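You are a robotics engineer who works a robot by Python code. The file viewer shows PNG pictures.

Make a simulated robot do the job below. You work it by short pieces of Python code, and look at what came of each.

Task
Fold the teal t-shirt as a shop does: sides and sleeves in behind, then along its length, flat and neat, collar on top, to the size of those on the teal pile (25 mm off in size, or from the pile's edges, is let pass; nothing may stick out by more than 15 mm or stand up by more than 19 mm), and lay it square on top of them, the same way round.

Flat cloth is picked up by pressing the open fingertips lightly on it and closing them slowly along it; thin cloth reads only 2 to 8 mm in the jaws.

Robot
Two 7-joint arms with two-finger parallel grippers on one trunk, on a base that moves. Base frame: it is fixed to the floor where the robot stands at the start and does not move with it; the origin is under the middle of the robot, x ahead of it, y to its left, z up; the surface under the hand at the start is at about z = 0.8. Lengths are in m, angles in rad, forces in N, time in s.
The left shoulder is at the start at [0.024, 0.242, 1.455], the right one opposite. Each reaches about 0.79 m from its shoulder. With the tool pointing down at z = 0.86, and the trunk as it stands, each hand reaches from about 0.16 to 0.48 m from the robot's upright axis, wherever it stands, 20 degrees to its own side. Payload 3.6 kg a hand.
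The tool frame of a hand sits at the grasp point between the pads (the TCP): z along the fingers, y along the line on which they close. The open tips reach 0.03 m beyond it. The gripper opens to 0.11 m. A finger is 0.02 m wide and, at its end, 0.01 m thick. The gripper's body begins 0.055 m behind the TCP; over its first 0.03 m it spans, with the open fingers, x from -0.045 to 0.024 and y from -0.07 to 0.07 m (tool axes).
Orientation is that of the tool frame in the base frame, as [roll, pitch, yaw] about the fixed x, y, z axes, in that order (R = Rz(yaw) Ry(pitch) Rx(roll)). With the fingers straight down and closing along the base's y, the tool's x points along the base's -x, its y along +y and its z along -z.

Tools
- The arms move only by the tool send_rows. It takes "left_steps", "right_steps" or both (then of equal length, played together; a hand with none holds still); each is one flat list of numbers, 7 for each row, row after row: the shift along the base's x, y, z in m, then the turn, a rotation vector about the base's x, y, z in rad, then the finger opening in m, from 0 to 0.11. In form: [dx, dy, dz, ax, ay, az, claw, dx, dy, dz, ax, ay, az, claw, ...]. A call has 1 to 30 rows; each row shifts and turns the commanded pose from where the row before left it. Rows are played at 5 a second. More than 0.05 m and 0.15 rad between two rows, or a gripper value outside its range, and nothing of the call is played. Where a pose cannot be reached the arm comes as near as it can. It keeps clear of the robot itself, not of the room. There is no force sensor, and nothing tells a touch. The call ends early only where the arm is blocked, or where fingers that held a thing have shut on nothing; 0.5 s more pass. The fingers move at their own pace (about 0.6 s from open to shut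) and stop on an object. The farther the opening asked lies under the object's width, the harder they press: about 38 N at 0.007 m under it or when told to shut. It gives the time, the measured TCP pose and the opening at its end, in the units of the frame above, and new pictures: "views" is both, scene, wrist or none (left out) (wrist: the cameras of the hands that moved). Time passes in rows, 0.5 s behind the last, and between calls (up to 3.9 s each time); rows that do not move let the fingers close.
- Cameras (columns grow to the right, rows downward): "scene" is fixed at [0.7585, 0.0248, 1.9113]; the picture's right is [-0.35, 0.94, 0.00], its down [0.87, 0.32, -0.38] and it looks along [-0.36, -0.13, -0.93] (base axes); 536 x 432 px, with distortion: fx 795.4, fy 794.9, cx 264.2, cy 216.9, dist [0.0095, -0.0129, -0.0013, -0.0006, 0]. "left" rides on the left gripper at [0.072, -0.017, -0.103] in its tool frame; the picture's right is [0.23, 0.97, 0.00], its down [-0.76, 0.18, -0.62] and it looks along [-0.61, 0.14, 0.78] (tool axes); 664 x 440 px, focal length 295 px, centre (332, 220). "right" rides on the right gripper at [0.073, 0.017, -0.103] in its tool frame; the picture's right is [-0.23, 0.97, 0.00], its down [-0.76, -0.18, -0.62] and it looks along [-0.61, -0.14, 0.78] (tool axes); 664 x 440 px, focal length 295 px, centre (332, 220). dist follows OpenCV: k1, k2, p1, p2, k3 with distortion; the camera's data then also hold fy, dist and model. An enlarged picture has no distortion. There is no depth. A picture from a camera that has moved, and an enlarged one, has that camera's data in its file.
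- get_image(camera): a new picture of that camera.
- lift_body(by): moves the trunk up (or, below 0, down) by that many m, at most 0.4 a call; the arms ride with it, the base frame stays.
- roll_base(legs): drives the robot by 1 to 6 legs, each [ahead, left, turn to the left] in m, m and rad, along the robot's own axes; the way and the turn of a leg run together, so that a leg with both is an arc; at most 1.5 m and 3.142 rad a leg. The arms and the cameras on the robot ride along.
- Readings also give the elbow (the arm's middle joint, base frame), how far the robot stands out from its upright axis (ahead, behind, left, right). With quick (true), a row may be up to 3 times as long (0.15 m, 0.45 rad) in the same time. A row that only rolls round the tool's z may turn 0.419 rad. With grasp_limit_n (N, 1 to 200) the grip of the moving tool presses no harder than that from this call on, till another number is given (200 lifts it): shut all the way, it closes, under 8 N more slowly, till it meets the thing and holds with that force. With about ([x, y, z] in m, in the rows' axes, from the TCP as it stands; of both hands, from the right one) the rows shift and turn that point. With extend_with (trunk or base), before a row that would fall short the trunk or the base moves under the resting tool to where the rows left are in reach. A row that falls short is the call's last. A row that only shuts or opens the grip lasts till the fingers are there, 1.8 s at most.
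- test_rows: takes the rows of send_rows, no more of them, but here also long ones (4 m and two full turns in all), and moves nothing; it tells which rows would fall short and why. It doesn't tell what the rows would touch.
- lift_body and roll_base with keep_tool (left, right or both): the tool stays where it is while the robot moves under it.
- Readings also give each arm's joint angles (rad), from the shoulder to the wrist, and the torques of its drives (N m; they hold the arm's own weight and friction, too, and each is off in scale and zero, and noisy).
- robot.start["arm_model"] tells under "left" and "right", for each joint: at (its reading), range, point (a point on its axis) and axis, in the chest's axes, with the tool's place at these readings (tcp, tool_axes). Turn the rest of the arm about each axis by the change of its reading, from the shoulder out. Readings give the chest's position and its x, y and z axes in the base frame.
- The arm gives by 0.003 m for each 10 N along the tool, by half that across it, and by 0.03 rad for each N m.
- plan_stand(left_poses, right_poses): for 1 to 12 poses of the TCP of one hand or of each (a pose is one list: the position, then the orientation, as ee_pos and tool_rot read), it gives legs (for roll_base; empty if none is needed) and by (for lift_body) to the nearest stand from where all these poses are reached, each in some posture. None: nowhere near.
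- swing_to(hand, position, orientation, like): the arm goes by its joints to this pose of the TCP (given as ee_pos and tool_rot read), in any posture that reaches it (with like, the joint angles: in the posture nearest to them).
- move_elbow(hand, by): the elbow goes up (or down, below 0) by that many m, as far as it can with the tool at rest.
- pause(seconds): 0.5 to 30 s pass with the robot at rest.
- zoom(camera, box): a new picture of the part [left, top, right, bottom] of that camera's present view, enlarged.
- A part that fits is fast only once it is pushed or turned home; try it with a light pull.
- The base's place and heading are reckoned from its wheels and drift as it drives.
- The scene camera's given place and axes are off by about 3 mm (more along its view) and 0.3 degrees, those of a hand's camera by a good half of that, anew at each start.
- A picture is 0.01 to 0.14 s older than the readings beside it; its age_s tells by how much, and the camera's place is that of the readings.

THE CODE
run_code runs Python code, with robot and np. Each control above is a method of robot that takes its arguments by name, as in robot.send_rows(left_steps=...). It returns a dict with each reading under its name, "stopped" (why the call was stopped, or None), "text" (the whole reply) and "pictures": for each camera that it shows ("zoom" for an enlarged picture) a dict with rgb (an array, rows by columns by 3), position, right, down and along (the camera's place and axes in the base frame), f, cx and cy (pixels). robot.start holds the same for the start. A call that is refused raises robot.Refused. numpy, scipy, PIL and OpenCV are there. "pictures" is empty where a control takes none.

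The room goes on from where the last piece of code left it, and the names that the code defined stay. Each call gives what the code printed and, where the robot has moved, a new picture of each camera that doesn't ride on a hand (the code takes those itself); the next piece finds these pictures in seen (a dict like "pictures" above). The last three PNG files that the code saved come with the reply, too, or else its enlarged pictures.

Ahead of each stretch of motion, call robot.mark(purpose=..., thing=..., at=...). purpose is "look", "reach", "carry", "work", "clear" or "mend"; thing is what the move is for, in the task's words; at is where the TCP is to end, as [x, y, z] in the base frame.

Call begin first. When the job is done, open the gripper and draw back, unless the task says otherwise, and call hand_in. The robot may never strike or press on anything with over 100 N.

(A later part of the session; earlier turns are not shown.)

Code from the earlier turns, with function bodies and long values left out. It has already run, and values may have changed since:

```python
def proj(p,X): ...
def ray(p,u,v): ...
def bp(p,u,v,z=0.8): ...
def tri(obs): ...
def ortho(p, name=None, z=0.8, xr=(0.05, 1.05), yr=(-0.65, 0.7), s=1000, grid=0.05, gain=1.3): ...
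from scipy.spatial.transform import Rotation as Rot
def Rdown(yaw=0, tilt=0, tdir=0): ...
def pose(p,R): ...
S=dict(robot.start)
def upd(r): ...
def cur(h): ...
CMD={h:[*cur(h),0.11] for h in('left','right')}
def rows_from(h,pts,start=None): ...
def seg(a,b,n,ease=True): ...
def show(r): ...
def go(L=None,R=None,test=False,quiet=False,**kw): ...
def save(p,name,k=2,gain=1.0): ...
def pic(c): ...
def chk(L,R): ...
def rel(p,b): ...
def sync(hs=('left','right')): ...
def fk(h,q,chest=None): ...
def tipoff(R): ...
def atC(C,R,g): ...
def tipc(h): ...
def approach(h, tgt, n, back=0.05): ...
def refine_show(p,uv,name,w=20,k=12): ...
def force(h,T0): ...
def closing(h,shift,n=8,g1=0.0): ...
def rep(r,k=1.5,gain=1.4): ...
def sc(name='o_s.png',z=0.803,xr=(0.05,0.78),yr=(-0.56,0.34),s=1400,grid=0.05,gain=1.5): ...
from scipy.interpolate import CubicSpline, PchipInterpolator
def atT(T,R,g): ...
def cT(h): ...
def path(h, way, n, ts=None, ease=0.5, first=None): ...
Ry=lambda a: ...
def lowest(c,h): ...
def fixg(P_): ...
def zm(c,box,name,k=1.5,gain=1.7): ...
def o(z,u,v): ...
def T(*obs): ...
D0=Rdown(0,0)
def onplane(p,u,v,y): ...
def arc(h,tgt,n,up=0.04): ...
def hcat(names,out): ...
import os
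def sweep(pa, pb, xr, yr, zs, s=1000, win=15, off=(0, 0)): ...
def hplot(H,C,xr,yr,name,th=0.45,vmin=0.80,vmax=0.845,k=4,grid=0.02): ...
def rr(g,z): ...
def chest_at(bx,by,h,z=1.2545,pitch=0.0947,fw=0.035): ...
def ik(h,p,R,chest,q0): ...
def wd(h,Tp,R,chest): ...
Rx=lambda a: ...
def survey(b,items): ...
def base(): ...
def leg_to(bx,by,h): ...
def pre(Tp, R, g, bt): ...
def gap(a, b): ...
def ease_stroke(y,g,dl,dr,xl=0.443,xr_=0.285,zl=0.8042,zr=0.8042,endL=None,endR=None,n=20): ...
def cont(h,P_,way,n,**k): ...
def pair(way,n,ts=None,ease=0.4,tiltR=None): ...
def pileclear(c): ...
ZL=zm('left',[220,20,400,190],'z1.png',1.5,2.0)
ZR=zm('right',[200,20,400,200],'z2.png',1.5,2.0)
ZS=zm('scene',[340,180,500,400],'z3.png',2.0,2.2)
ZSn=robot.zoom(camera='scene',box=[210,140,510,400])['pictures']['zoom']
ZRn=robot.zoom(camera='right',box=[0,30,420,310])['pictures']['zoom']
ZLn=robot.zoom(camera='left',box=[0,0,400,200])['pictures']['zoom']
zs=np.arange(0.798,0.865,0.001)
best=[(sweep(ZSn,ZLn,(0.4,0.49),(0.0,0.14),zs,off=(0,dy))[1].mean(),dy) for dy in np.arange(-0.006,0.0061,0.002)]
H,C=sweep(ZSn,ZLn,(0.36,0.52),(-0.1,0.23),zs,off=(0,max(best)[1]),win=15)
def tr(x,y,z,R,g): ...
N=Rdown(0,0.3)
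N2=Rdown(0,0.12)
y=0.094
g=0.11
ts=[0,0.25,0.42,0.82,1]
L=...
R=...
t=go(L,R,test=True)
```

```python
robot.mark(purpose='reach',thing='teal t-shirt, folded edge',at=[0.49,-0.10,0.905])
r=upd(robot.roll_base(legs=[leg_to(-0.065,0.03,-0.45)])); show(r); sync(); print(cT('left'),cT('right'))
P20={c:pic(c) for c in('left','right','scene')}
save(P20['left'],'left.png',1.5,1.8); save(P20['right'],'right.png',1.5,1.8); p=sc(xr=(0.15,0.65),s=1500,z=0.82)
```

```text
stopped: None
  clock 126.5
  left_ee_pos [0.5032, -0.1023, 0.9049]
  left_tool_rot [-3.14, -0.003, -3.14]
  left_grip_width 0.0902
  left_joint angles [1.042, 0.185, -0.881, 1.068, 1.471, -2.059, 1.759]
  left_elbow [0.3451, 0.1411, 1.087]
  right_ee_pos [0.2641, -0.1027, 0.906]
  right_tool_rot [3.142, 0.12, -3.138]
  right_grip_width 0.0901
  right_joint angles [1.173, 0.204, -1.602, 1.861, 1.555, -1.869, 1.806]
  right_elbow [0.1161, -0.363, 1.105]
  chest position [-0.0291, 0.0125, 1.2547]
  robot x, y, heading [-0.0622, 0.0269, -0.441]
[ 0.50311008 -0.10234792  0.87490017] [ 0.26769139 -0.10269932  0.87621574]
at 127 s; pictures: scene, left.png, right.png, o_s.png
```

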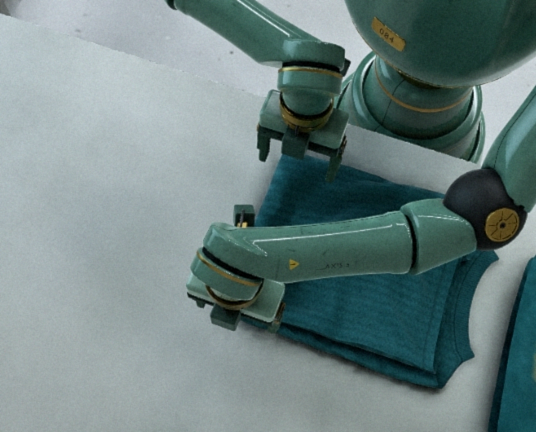

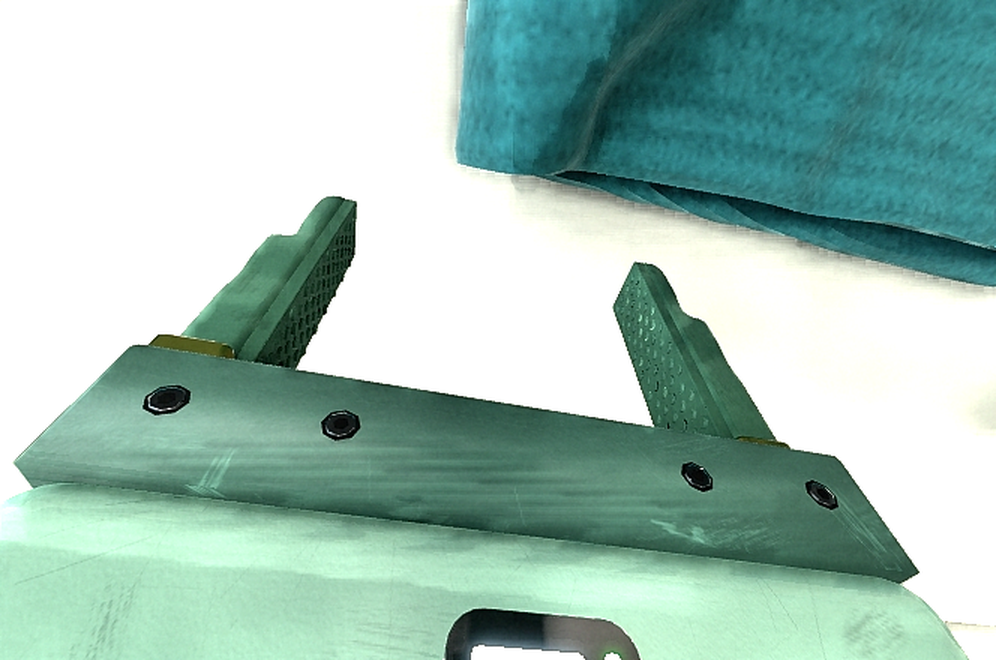

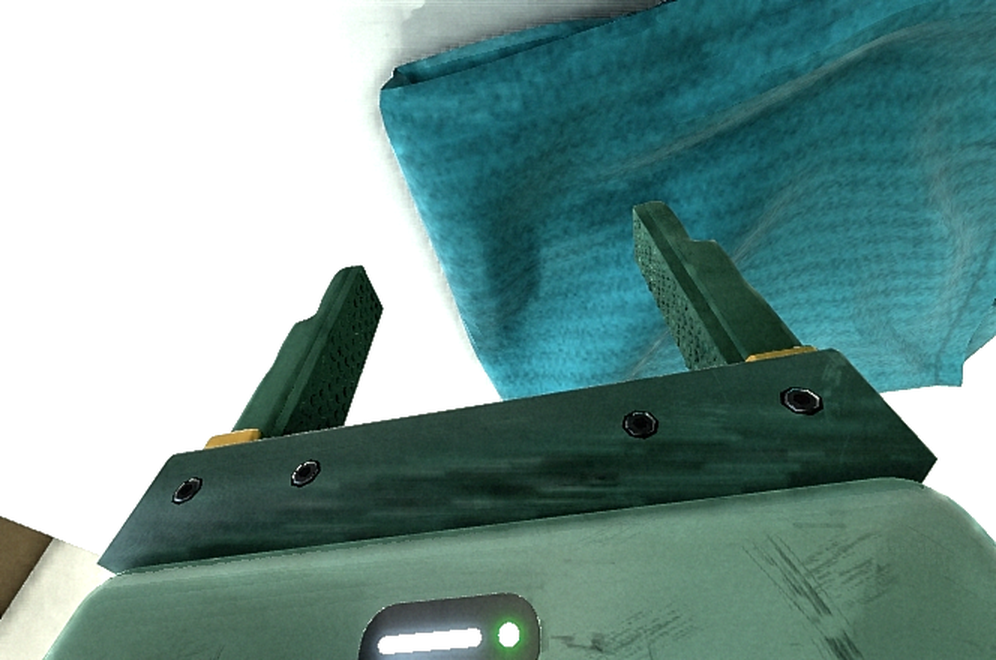

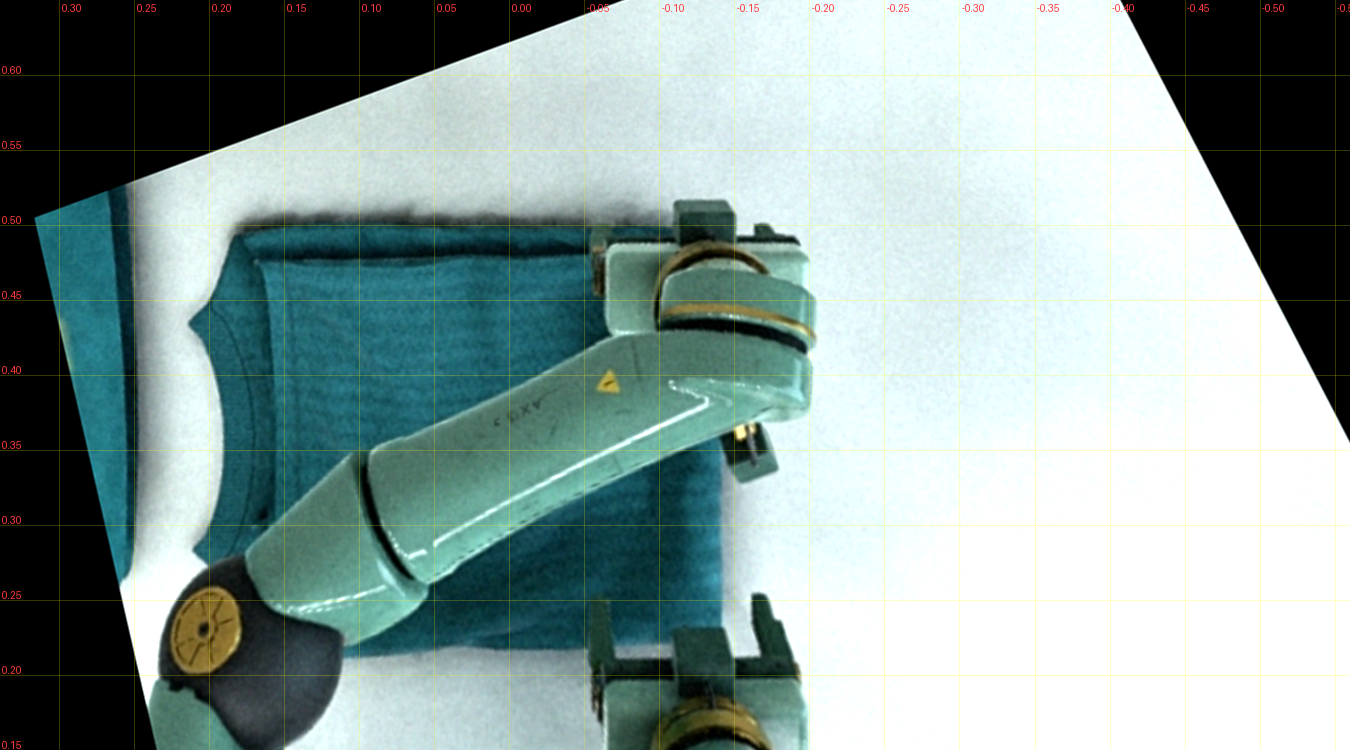

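```python
for zz in(0.815,0.825): print(zz,'L nose',bp(P20['left'],467/1.5,0,zz).round(3),bp(P20['left'],457/1.5,162/1.5,zz).round(3),'R nose',bp(P20['right'],381/1.5,95/1.5,zz).round(3),bp(P20['right'],440/1.5,270/1.5,zz).round(3))
print('near corner',tri([(p,287,149),(P20['right'],381/1.5,92/1.5)]) )
print('far side edge',bp(P20['left'],995/1.5,285/1.5,0.812),bp(P20['left'],520/1.5,175/1.5,0.82))
ortho(P20['left'],'t1.png',z=0.82,xr=(0.2,0.56),yr=(-0.2,0.1),s=1800,grid=0.02,gain=1.7); ortho(P20['right'],'t2.png',z=0.82,xr=(0.2,0.56),yr=(-0.2,0.1),s=1800,grid=0.02,gain=1.7)
hcat(['t1.png','t2.png'],'both.png'); os.remove('t1.png'); os.remove('t2.png')
# feasibility of the later stages, by my own model
def survey2(b,items,trunk=-0.2):
    ch=chest_at(*b,z=1.455+trunk,pitch=0.012-0.41*trunk,fw=0.005-0.15*trunk)
    for n,h,Tp,R in items:
        d,w=wd(h,Tp,R,ch); q,e=ik(h,atT(Tp,R,0)[0],R,ch,np.array([1.0,0.5,-1.2,1.7,1.7,-2.0,0.0 if R.as_matrix()[0,0]>0 else 1.8]))
        print(f'  {n:7s}{h:6s} d={d:.3f} w={w.round(2)} err={e:.4f} q={q.round(2)}')
DP=Rdown(np.pi,0)
for b,tk in [((-0.06,0.38,0.5),-0.2),((-0.06,0.38,0.5),0.0)]:
    print(b,tk); survey2(b,[('top','left',[0.29,0.69,1.19],Rx(0.4)*DP),('top','right',[0.495,0.69,1.19],Rx(0.4)*DP),('mid','left',[0.29,0.48,1.03],Rx(0.6)*DP),('mid','right',[0.495,0.48,1.03],Rx(0.6)*DP)],tk)
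for b,tk in [((-0.04,0.10,0.5),-0.2),((-0.04,0.05,0.6),-0.2)]:
    print(b,tk); survey2(b,[('mid','left',[0.29,0.48,1.03],Rx(0.6)*DP),('mid','right',[0.495,0.48,1.03],Rx(0.6)*DP),('end','left',[0.295,0.29,0.875],Rx(1.0)*DP),('end','right',[0.5,0.29,0.875],Rx(1.0)*DP)],tk)
```

```text
0.815 L nose [ 0.439 -0.128  0.815] [ 0.495 -0.122  0.815] R nose [ 0.227 -0.138  0.815] [ 0.312 -0.142  0.815]
0.825 L nose [ 0.438 -0.128  0.825] [ 0.491 -0.122  0.825] R nose [ 0.225 -0.135  0.825] [ 0.305 -0.139  0.825]
near corner (array([ 0.22385824, -0.13541927,  0.82405027]), [array([0.1, 0. ]), array([-0.5,  0. ])])
far side edge [0.49346425 0.16466739 0.812     ] [ 0.4922367  -0.09498839  0.82      ]
(-0.06, 0.38, 0.5) -0.2
  top    left   d=0.441 w=[0.37 0.03 0.17] err=0.0001 q=[ 1.95  0.3  -1.48  1.7   2.79 -2.73 -1.11]
  top    right  d=0.584 w=[ 0.54 -0.07  0.19] err=0.0002 q=[ 1.69 -0.05 -0.86  0.7   1.86 -2.04 -1.29]
  mid    left   d=0.496 w=[ 0.26 -0.19 -0.02] err=0.0001 q=[ 1.67 -0.39 -1.71  1.41  2.56 -2.68 -0.74]
  mid    right  d=0.426 w=[ 0.44 -0.29 -0.  ] err=0.0000 q=[ 0.89  0.69 -0.59  1.77  1.82 -1.78 -1.39]
(-0.06, 0.38, 0.5) 0.0
  top    left   d=0.449 w=[ 0.41  0.03 -0.06] err=0.0000 q=[ 1.22  0.27 -1.32  1.66  2.1  -2.72 -1.25]
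  top    right  d=0.599 w=[ 0.59 -0.07 -0.06] err=0.0004 q=[ 1.37 -0.11 -1.05  0.44  1.65 -1.49 -1.76]
  mid    left   d=0.564 w=[ 0.29 -0.19 -0.24] err=0.0050 q=[ 0.85 -0.4  -1.58  0.97  1.42 -2.43 -1.32]
  mid    right  d=0.514 w=[ 0.47 -0.29 -0.24] err=0.0001 q=[ 0.69  0.58 -0.84  1.29  1.57 -1.19 -1.98]
(-0.04, 0.1, 0.5) -0.2
  mid    left   d=0.401 w=[ 0.38  0.07 -0.01] err=0.0000 q=[ 1.54  0.44 -1.57  1.88  2.28 -2.77 -1.07]
  mid    right  d=0.579 w=[ 0.56 -0.03  0.01] err=0.0002 q=[ 1.38 -0.06 -1.    0.77  1.57 -1.4  -1.58]
  end    left   d=0.533 w=[ 0.28 -0.16 -0.24] err=0.0001 q=[ 1.26 -0.39 -2.1   1.16  2.26 -2.82 -0.67]
  end    right  d=0.495 w=[ 0.46 -0.25 -0.22] err=0.0001 q=[ 0.56  0.44 -0.58  1.41  1.59 -1.   -2.21]
(-0.04, 0.05, 0.6) -0.2
  mid    left   d=0.430 w=[ 0.41  0.07 -0.  ] err=0.0000 q=[ 1.41  0.4  -1.38  1.75  2.13 -2.85 -1.3 ]
  mid    right  d=0.593 w=[ 0.58 -0.05  0.01] err=0.0003 q=[ 1.44 -0.1  -1.02  0.56  1.59 -1.31 -1.65]
  end    left   d=0.529 w=[ 0.3  -0.14 -0.23] err=0.0000 q=[ 1.21 -0.32 -2.01  1.19  2.07 -2.86 -0.79]
  end    right  d=0.496 w=[ 0.46 -0.26 -0.22] err=0.0001 q=[ 0.59  0.48 -0.64  1.4   1.54 -0.88 -2.14]
at 127 s; pictures: both.png
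```

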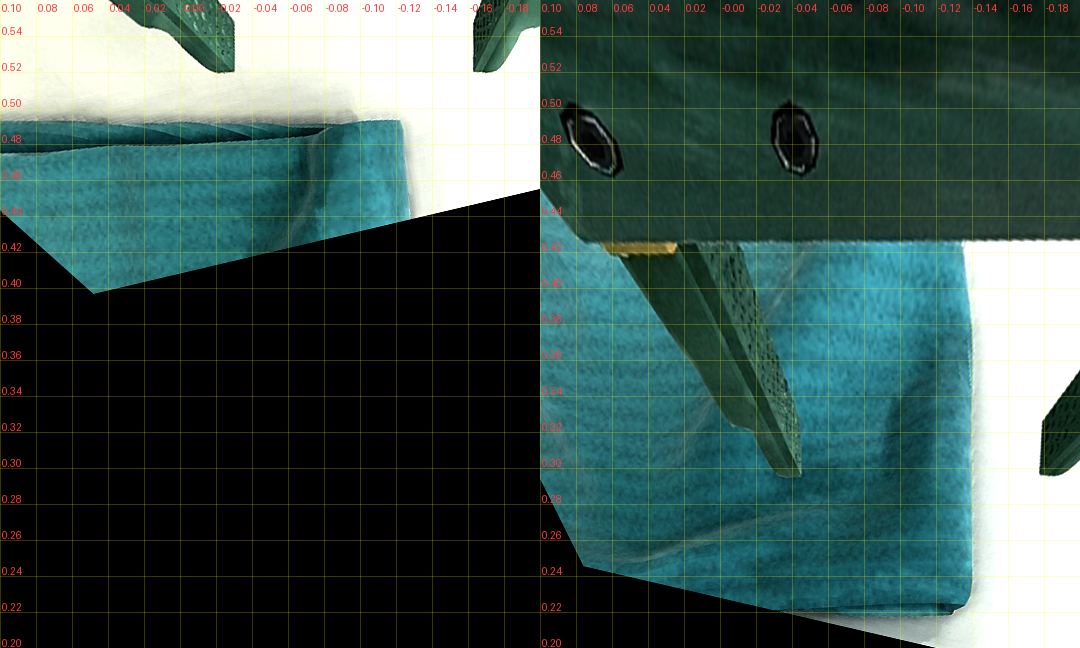

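```python
RN=Rx(0.14)*D0; eyN=RN.as_matrix()[:,1]
def byinner(x,yi,zi,g,R=RN):
    e=R.as_matrix()[:,1]; return (np.array([x,yi,zi])-0.5*g*e,R,g)
xL,xR=0.463,0.254
T0={h:np.array(S[h+'_joint torques']) for h in('left','right')}
ts=[0,0.22,0.4,0.8,1]
L=path('left',[byinner(xL,-0.05,0.86,0.105),byinner(xL,-0.052,0.826,0.105),byinner(xL,-0.091,0.819,0.066),byinner(xL,-0.094,0.8085,0.063)],16,ts,ease=0.2)
R=path('right',[byinner(xR,-0.072,0.86,0.088),byinner(xR,-0.076,0.828,0.085),byinner(xR,-0.096,0.821,0.066),byinner(xR,-0.098,0.810,0.063)],16,ts,ease=0.2)
t=go(L,R,test=True); print(min(gap(a,b) for a,b in zip(L,R)))
if 'every row' in t['text']:
    robot.mark(purpose='reach',thing='teal t-shirt, folded edge',at=[float(x) for x in L[-1][0]])
    r=go(L,R,quiet=True,views='wrist'); rep(r,gain=1.8); p=sc(xr=(0.15,0.65),s=1500,z=0.82)
    for h in('left','right'): print(force(h,T0),S[h+'_tool_rot'])
```

```text
every row is in reach
0.068
left pos [0.463, -0.1286, 0.8347] err [0.     0.0008 0.0009] grip 0.0624
right pos [0.2538, -0.1322, 0.8368] err [-0.0002  0.0012  0.0015] grip 0.0642
[0.6 1.9 2.4] [3.002, 0.0, -3.14]
[3.1 1.  1.7] [3.006, 0.0, 3.14]
at 130 s; pictures: scene, left.png, right.png, o_s.png
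```

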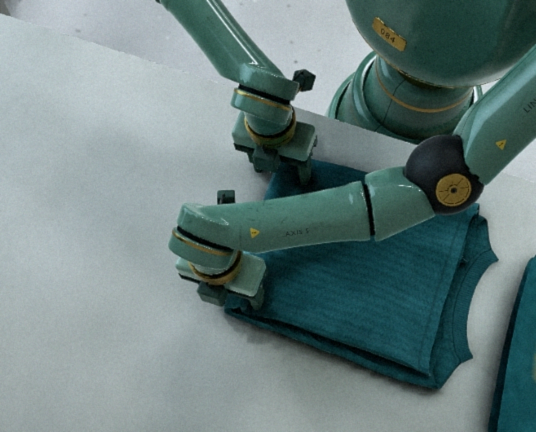

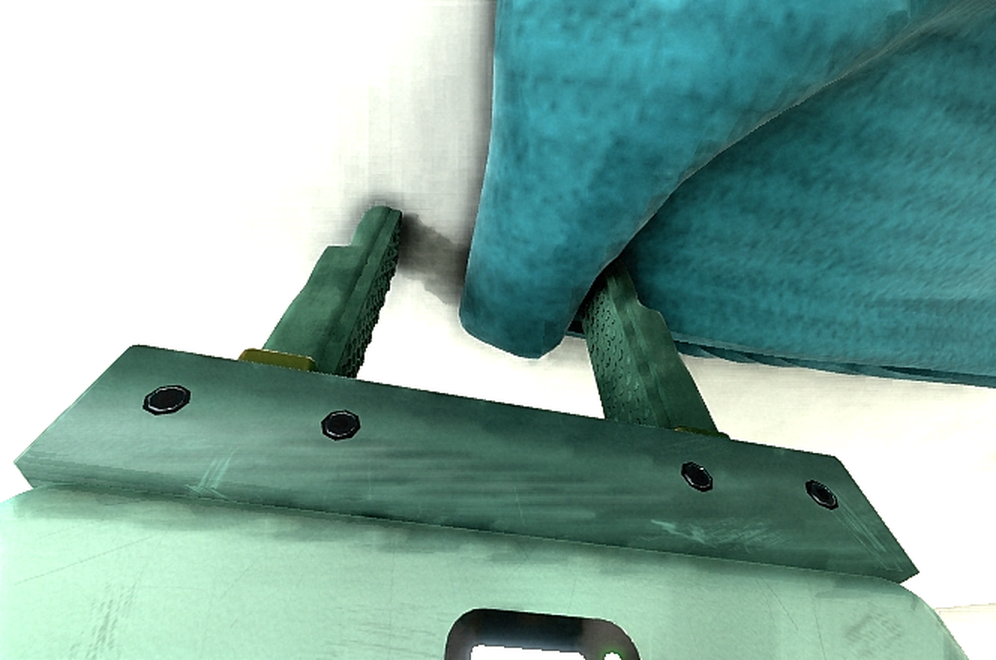

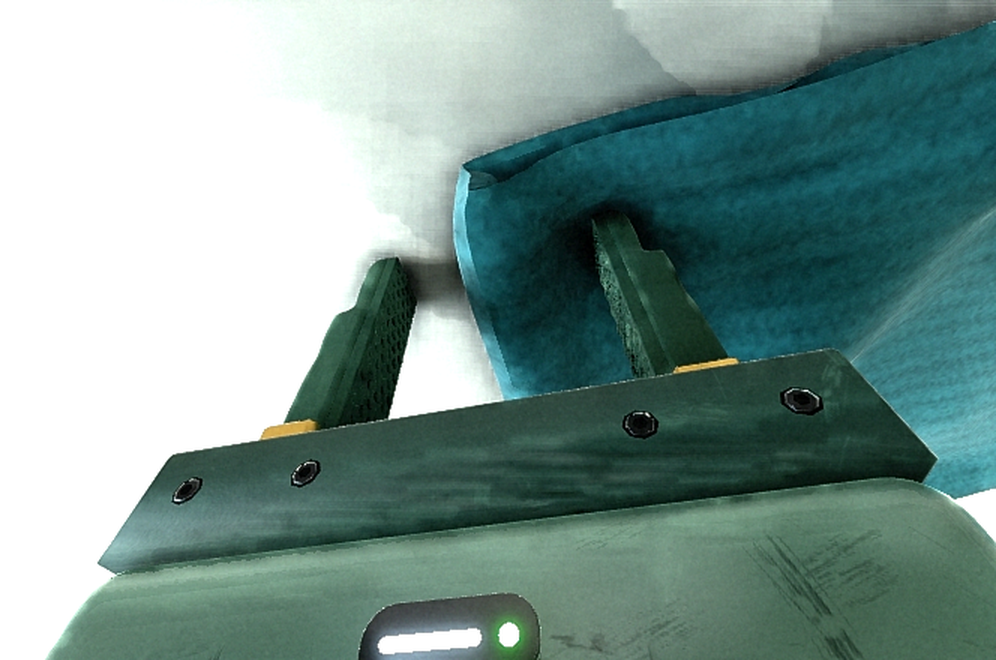

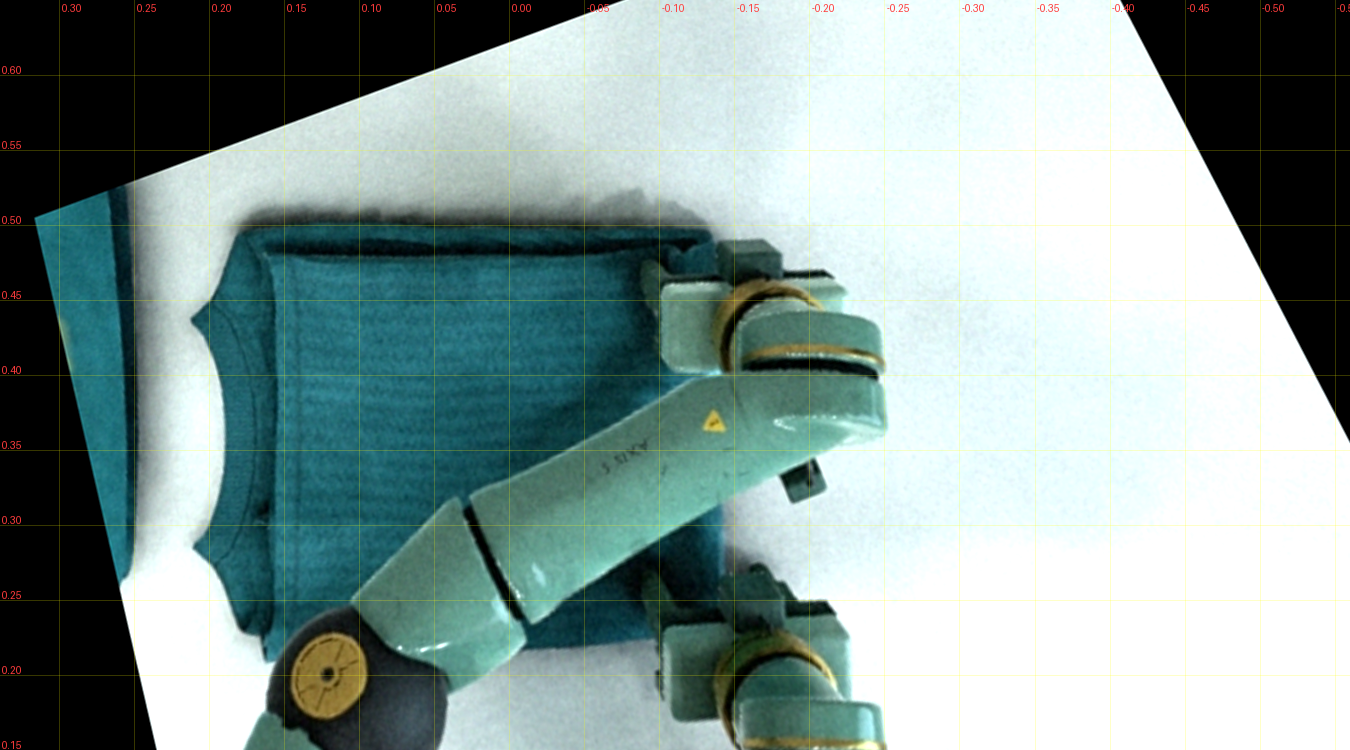

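```python
robot.mark(purpose='work',thing='teal t-shirt, grip the folded edge',at=[float(x) for x in CMD['left'][0]+[0,0.027,0]])
def closing2(h,n=10):
    a=CMD[h]; o=[]
    for i in range(1,n+1):
        g=a[2]*(1-i/n); gg=max(g,0.008); f=(a[2]-gg)/2
        o.append([a[0]+np.array([0,f,f*0.10]),a[1],g if g>0.004 else 0.0])
    return o+[o[-1]]
r=go(closing2('left'),closing2('right'),views='wrist',quiet=True); rep(r,gain=1.8); p=sc(xr=(0.15,0.65),s=1500,z=0.82)
```

```text
left pos [0.4622, -0.1015, 0.8382] err [-0.0008  0.0004  0.0016] grip 0.0086
right pos [0.2545, -0.1058, 0.8402] err [0.0005 0.0001 0.0021] grip 0.0114
at 138 s; pictures: scene, left.png, right.png, o_s.png
```

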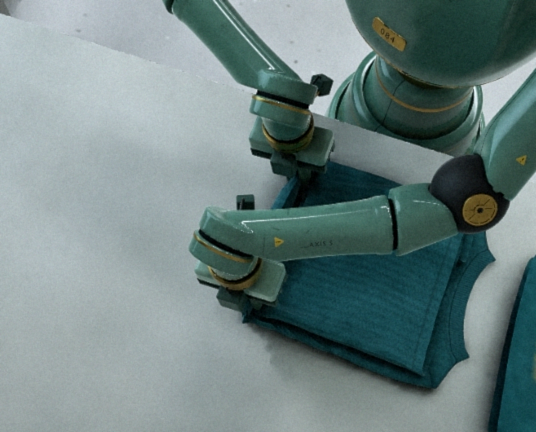

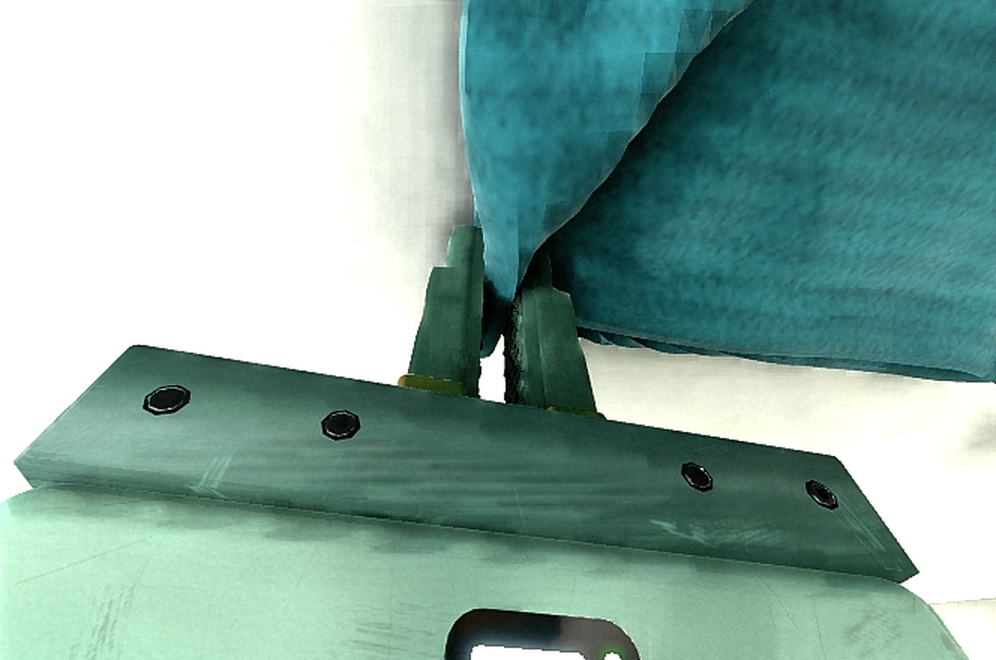

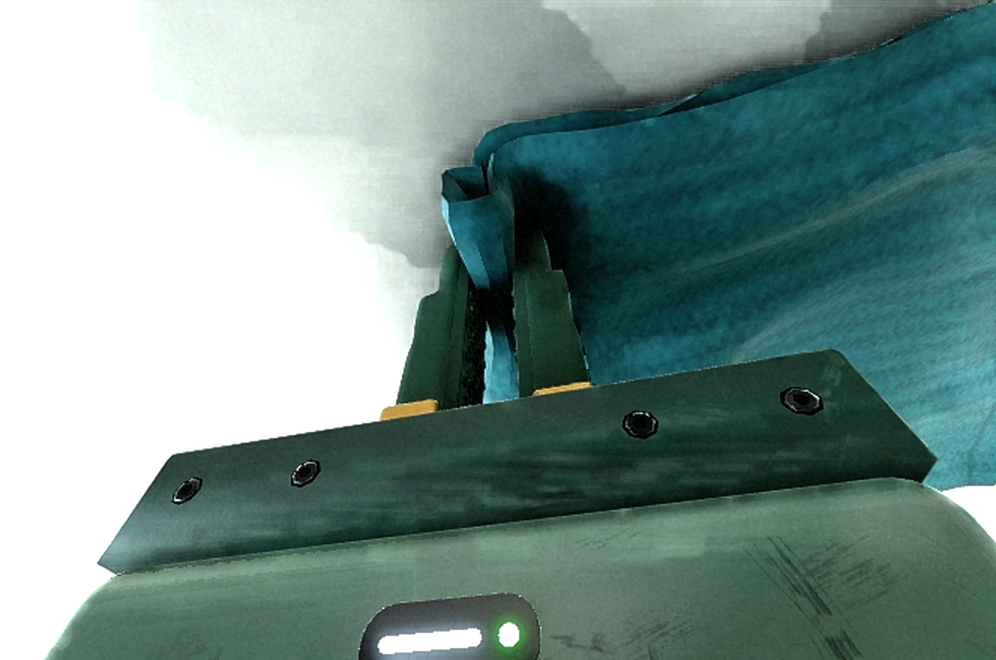

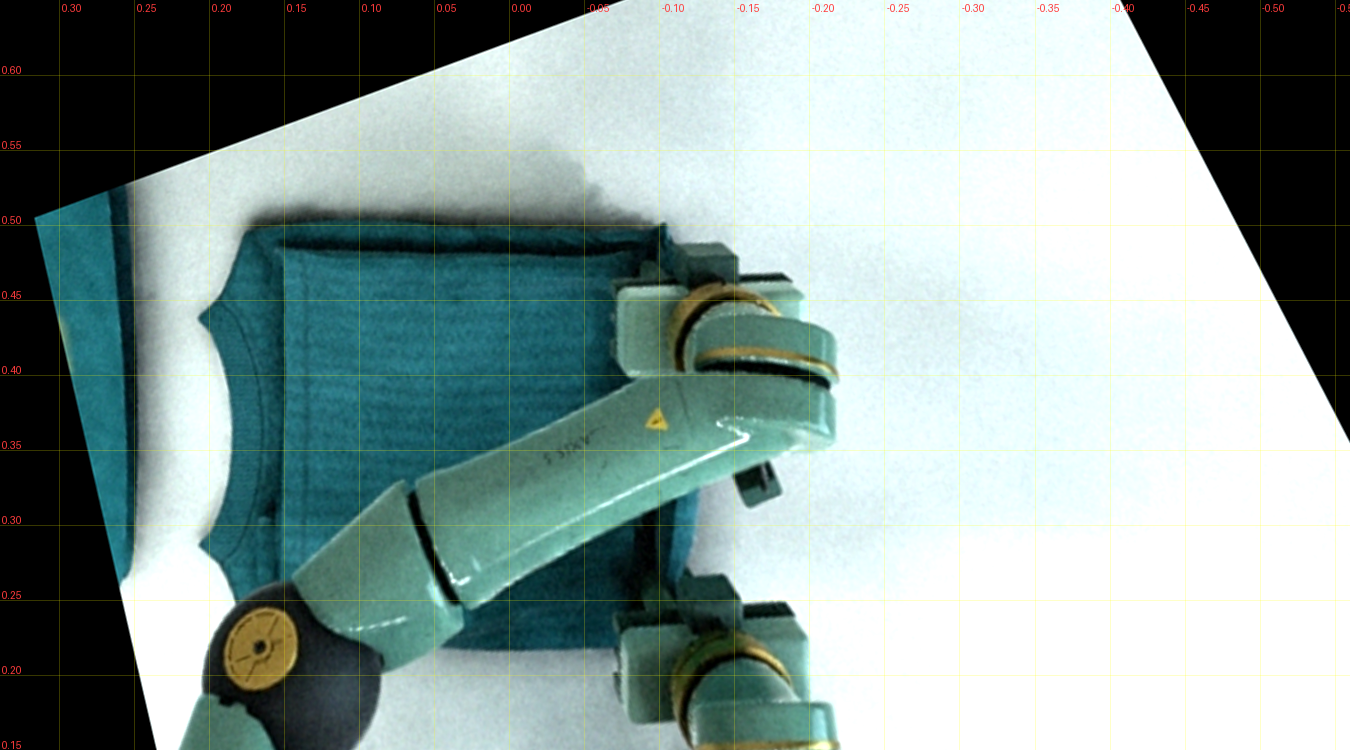

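```python
TL,TR=cT('left'),cT('right'); print(TL,TR)
mid0=(TL+TR)/2; half=(TL-TR)/2; half[2]=0; print(mid0,half,np.linalg.norm(half))
hw=np.linalg.norm(half)+0.0005; a0=np.arctan2(half[1],half[0])
def both_at(m,phi,tilt,skew=0.0):
    # m: middle of the two tips; phi: turn about z from the pick-up; tilt about the line of the hands (fingers toward the pick-up's +y)
    Q=Rot.from_euler('z',phi); R=Q*Rx(tilt)*D0; d=Q.apply([hw*np.cos(skew),hw*np.sin(skew),0])
    return (np.asarray(m)+d,R,0),(np.asarray(m)-d,R,0)
def carry(way,n,ts=None,ease=0.4,start=None):
    W=np.array([start]+way,float); ts=np.array(ts if ts is not None else np.linspace(0,1,len(W))); f=PchipInterpolator(ts,W); L=[];R=[]
    for i in range(1,n+1):
        t=i/n; t=min(1,(1-ease)*t+ease*t*t*(3-2*t)); w=f(t); a,b=both_at(w[:3],w[3],w[4],w[5]); L.append(atT(*a)); R.append(atT(*b))
    return L,R
st=[*mid0,0,0.14,a0]
way=[[mid0[0],-0.088,0.835,0,0.16,a0],[mid0[0]+0.005,-0.05,0.94,0,0.2,a0],[mid0[0]+0.012,-0.05,1.06,0,0.1,a0],[mid0[0]+0.02,-0.08,1.17,0,0,a0]]
L,R=carry(way,16,[0,0.12,0.42,0.72,1],start=st)
t=go(L,R,test=True)
L2,R2=carry([[0.365,-0.15,1.195,1.1,0,a0],[0.355,-0.17,1.2,2.2,0,a0]],13,start=way[-1],ease=0)
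t2=go(L+L2,R+R2,test=True)
```

```text
[ 0.463      -0.0976918   0.80685439] [ 0.254      -0.1016918   0.80835439]
[ 0.3585     -0.0996918   0.80760439] [0.1045 0.002  0.    ] 0.10451913700370857
every row is in reach
left hand would fall short: row 24, 25, 26, 27, 28, 29 (row 24: joint 5, 7 at its end (1 is at the shoulder); short by 0.011 m and 0.087 rad; another posture of the arm reaches the last pose; with extend_with the robot looks for a place from which the rows are in reach)
at 138 s; pictures: scene
```

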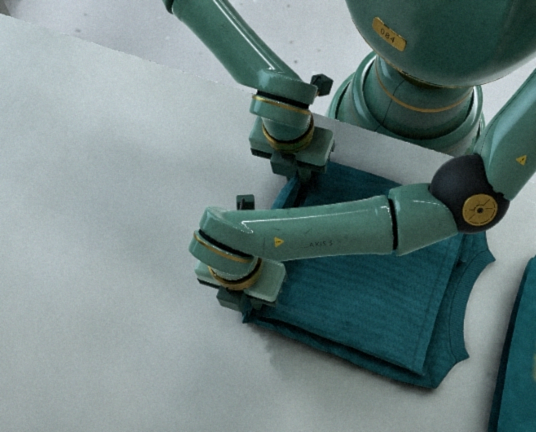

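```python
way=[[mid0[0],-0.088,0.835,0,0.16,a0],[mid0[0]+0.003,-0.06,0.92,0,0.16,a0],[mid0[0]+0.008,-0.05,1.0,0,0.06,a0]]
L,R=carry(way,11,[0,0.2,0.62,1],start=st)
for m in ([0.355,-0.17],[0.38,-0.18]):
    L2,R2=carry([[(m[0]+0.366)/2,-0.13,1.0,1.1,0,a0],[*m,1.0,2.2,0,a0]],16,start=way[-1],ease=0)
    t2=go(L+L2,R+R2,test=True)
```

```text
left hand would fall short: row 21, 22, 23, 24, 25, 26, 27 (row 21: joint 3, 7 at its end (1 is at the shoulder); short by 0.009 m and 0.07 rad; the last pose is in reach with the trunk moved by -0.05 m; with extend_with the robot looks for a place from which the rows are in reach)
left hand would fall short: row 21, 22, 23, 24, 25, 26, 27 (row 21: joint 3, 7 at its end (1 is at the shoulder); short by 0.005 m and 0.052 rad; the last pose is in reach with the trunk moved by -0.05 m; with extend_with the robot looks for a place from which the rows are in reach)
at 138 s; pictures: scene
```

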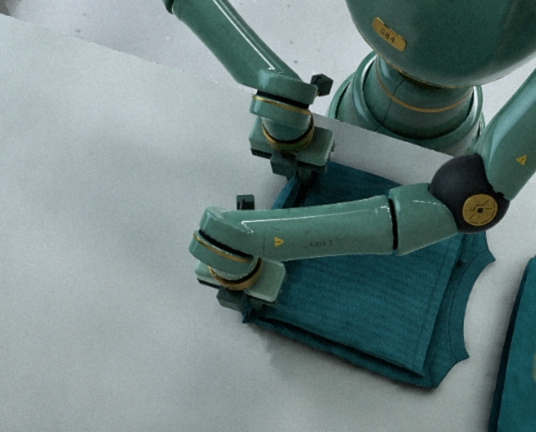

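```python
print(S['left_joint angles'],S['right_joint angles'])
FL=Rot.from_euler('z',np.pi)  # about the tool's own z
def both_at(m,phi,tilt,skew=0.0):
    Q=Rot.from_euler('z',phi); R=Q*Rx(tilt)*D0; d=Q.apply([hw*np.cos(skew),hw*np.sin(skew),0])
    return (np.asarray(m)+d,R*FL,0),(np.asarray(m)-d,R,0)
c0=CMD['left']; 
spin=[[c0[0]+[0,-0.02,0.07],c0[1]*Rot.from_euler('z',a),0.06] for a in(0,1.05,2.1,np.pi)]
print((spin[1][1]*spin[0][1].inv()).as_rotvec())
back=[[c0[0],c0[1]*FL,0]]
way=[[mid0[0],-0.088,0.835,0,0.16,a0],[mid0[0]+0.008,-0.05,1.0,0,0.06,a0]]
L,R=carry(way,4,[0,0.2,1],start=st)
L2,R2=carry([[0.365,-0.13,1.0,1.1,0,a0],[0.365,-0.17,1.0,2.2,0,a0]],12,start=way[-1],ease=0)
t2=go(spin+back+L+L2,[CMD['right']]*5+R+R2,test=True)
print(min(gap(a,b) for a,b in zip(L+L2,R+R2)))
```

```text
[0.965, 0.103, -0.99, 0.976, 1.347, -2.011, 1.798] [1.007, 0.251, -1.553, 1.696, 1.497, -1.662, 1.511]
[ 0.          0.14652027 -1.0397268 ]
every row is in reach
0.09
at 138 s; pictures: scene
```

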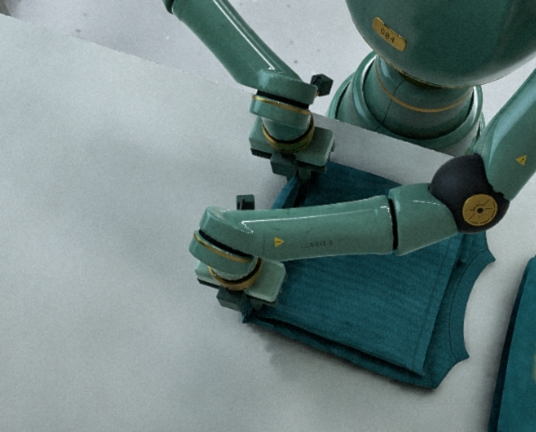

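```python
robot.mark(purpose='mend',thing='teal t-shirt, left grip on the folded edge turned half round',at=[float(x) for x in c0[0]])
p0=c0[0].copy(); Rl=c0[1]
L=[[p0+[0,-0.011,0.001],Rl,0.035],[p0+[0,-0.022,0.003],Rl,0.06],[p0+[0,-0.02,0.035],Rl,0.07],[p0+[0,-0.016,0.07],Rl,0.075]]
L+=[[L[-1][0],Rl*Rot.from_euler('z',np.pi*i/8),0.075] for i in range(1,9)]
L+=[[p0+[0,-0.016,0.062],Rl*FL,0.075]]
t=go(L,None,test=True)
if 'every row' in t['text']:
    r=go(L,None,views='wrist'); rep(r,gain=1.8); p=sc(xr=(0.15,0.65),s=1500,z=0.82); P21=r['pictures']
    ortho(P21['left'],'o_l.png',z=0.825,xr=(0.3,0.56),yr=(-0.2,0.1),s=2600,grid=0.02,gain=1.8)
```

```text
every row is in reach
stopped: None
  clock 140.8
  left_ee_pos [0.4634, -0.1177, 0.899]
  left_tool_rot [-3.002, 0.002, -0.004]
  left_grip_width 0.0747
  left_joint angles [1.049, 0.101, -0.977, 1.061, 1.529, -2.222, -1.18]
  left_elbow [0.3349, 0.116, 1.086]
  right_ee_pos [0.2545, -0.1056, 0.8401]
  right_tool_rot [3.0, -0.002, 3.138]
  right_grip_width 0.0112
  right_joint angles [1.007, 0.251, -1.555, 1.696, 1.497, -1.662, 1.51]
  right_elbow [0.084, -0.363, 1.064]
  chest position [-0.0293, 0.0135, 1.2547]
  robot x, y, heading [-0.0622, 0.0272, -0.441]
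left pos [0.4634, -0.1177, 0.899] err [0.0004 0.0002 0.0004] grip 0.0747
right pos [0.2545, -0.1056, 0.8401] err [0.0005 0.0003 0.002 ] grip 0.0112
at 141 s; pictures: scene, left.png, o_s.png, o_l.png
```

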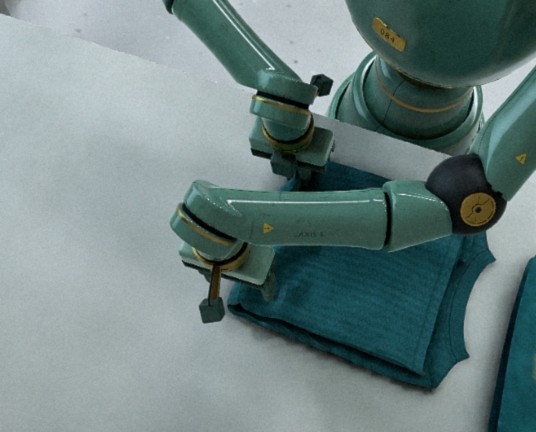

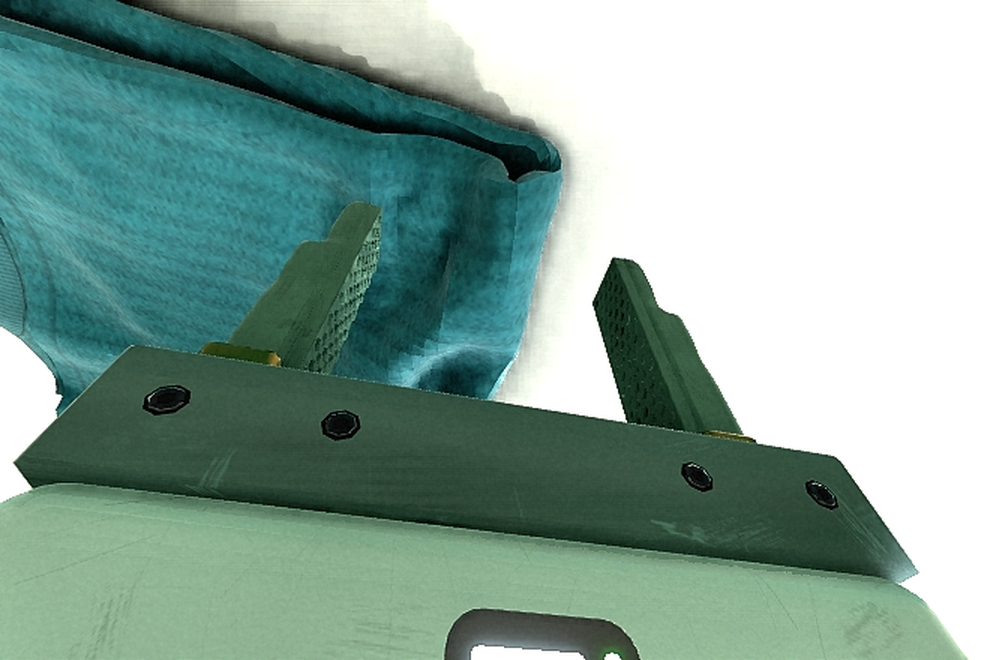

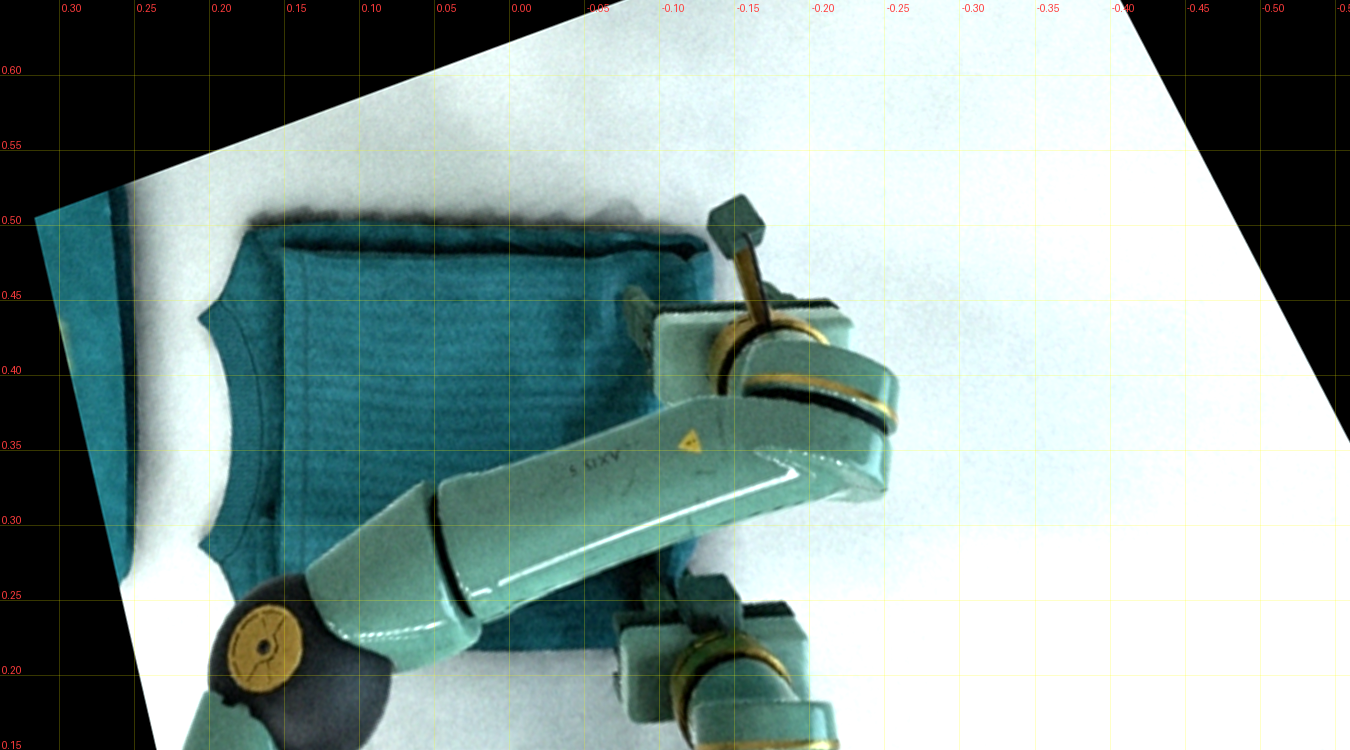

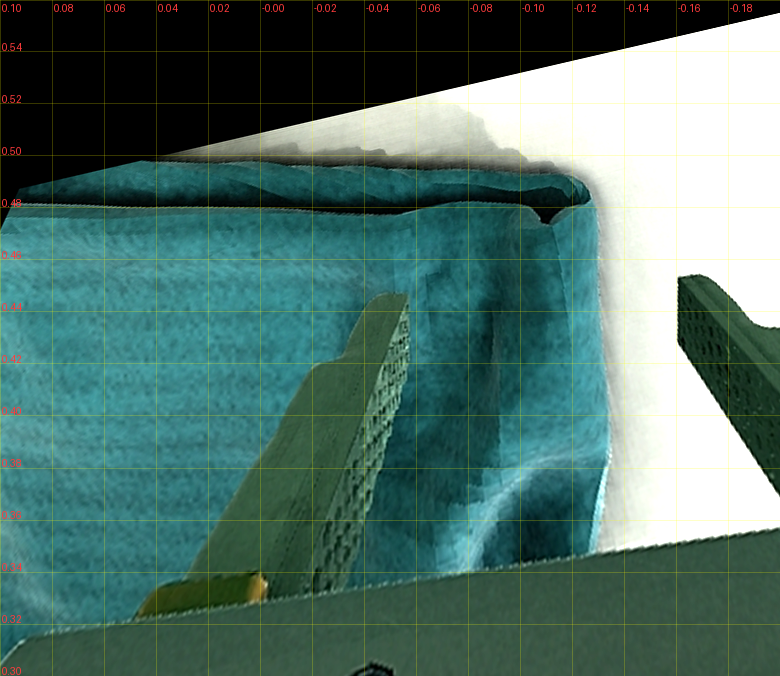

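```python
def byinnerF(x,yi,zi,g): 
    T_,R_,g=byinner(x,yi,zi,g); return (T_,R_*FL,g)
xL=0.461
L=path('left',[byinnerF(xL,-0.05,0.848,0.103),byinnerF(xL,-0.05,0.824,0.105),byinnerF(xL,-0.090,0.819,0.066),byinnerF(xL,-0.093,0.8085,0.063)],13,[0,0.2,0.36,0.8,1],ease=0.2)
t=go(L,None,test=True)
if 'every row' in t['text']:
    r=go(L,None,quiet=True,views='wrist'); rep(r,gain=1.8); os.replace('left.png','left_before.png')
    err=(cur('left')[0]-CMD['left'][0])[2]
    if 0.0<err<0.004:
        robot.mark(purpose='work',thing='teal t-shirt, grip the folded edge',at=[float(x) for x in CMD['left'][0]+[0,0.027,0]])
        r=go(closing2('left'),None,views='wrist',quiet=True); rep(r,gain=1.8); p=sc(xr=(0.15,0.65),s=1500,z=0.82)
```

```text
every row is in reach
left pos [0.4606, -0.1273, 0.8345] err [-0.0004  0.0011  0.0007] grip 0.0643
right pos [0.2544, -0.1055, 0.8401] err [0.0004 0.0004 0.002 ] grip 0.0112
left pos [0.4606, -0.1009, 0.8378] err [-0.0004 -0.      0.0012] grip 0.0086
right pos [0.2543, -0.1055, 0.8402] err [0.0003 0.0004 0.0021] grip 0.0112
at 151 s; pictures: scene, left_before.png, left.png, o_s.png
```

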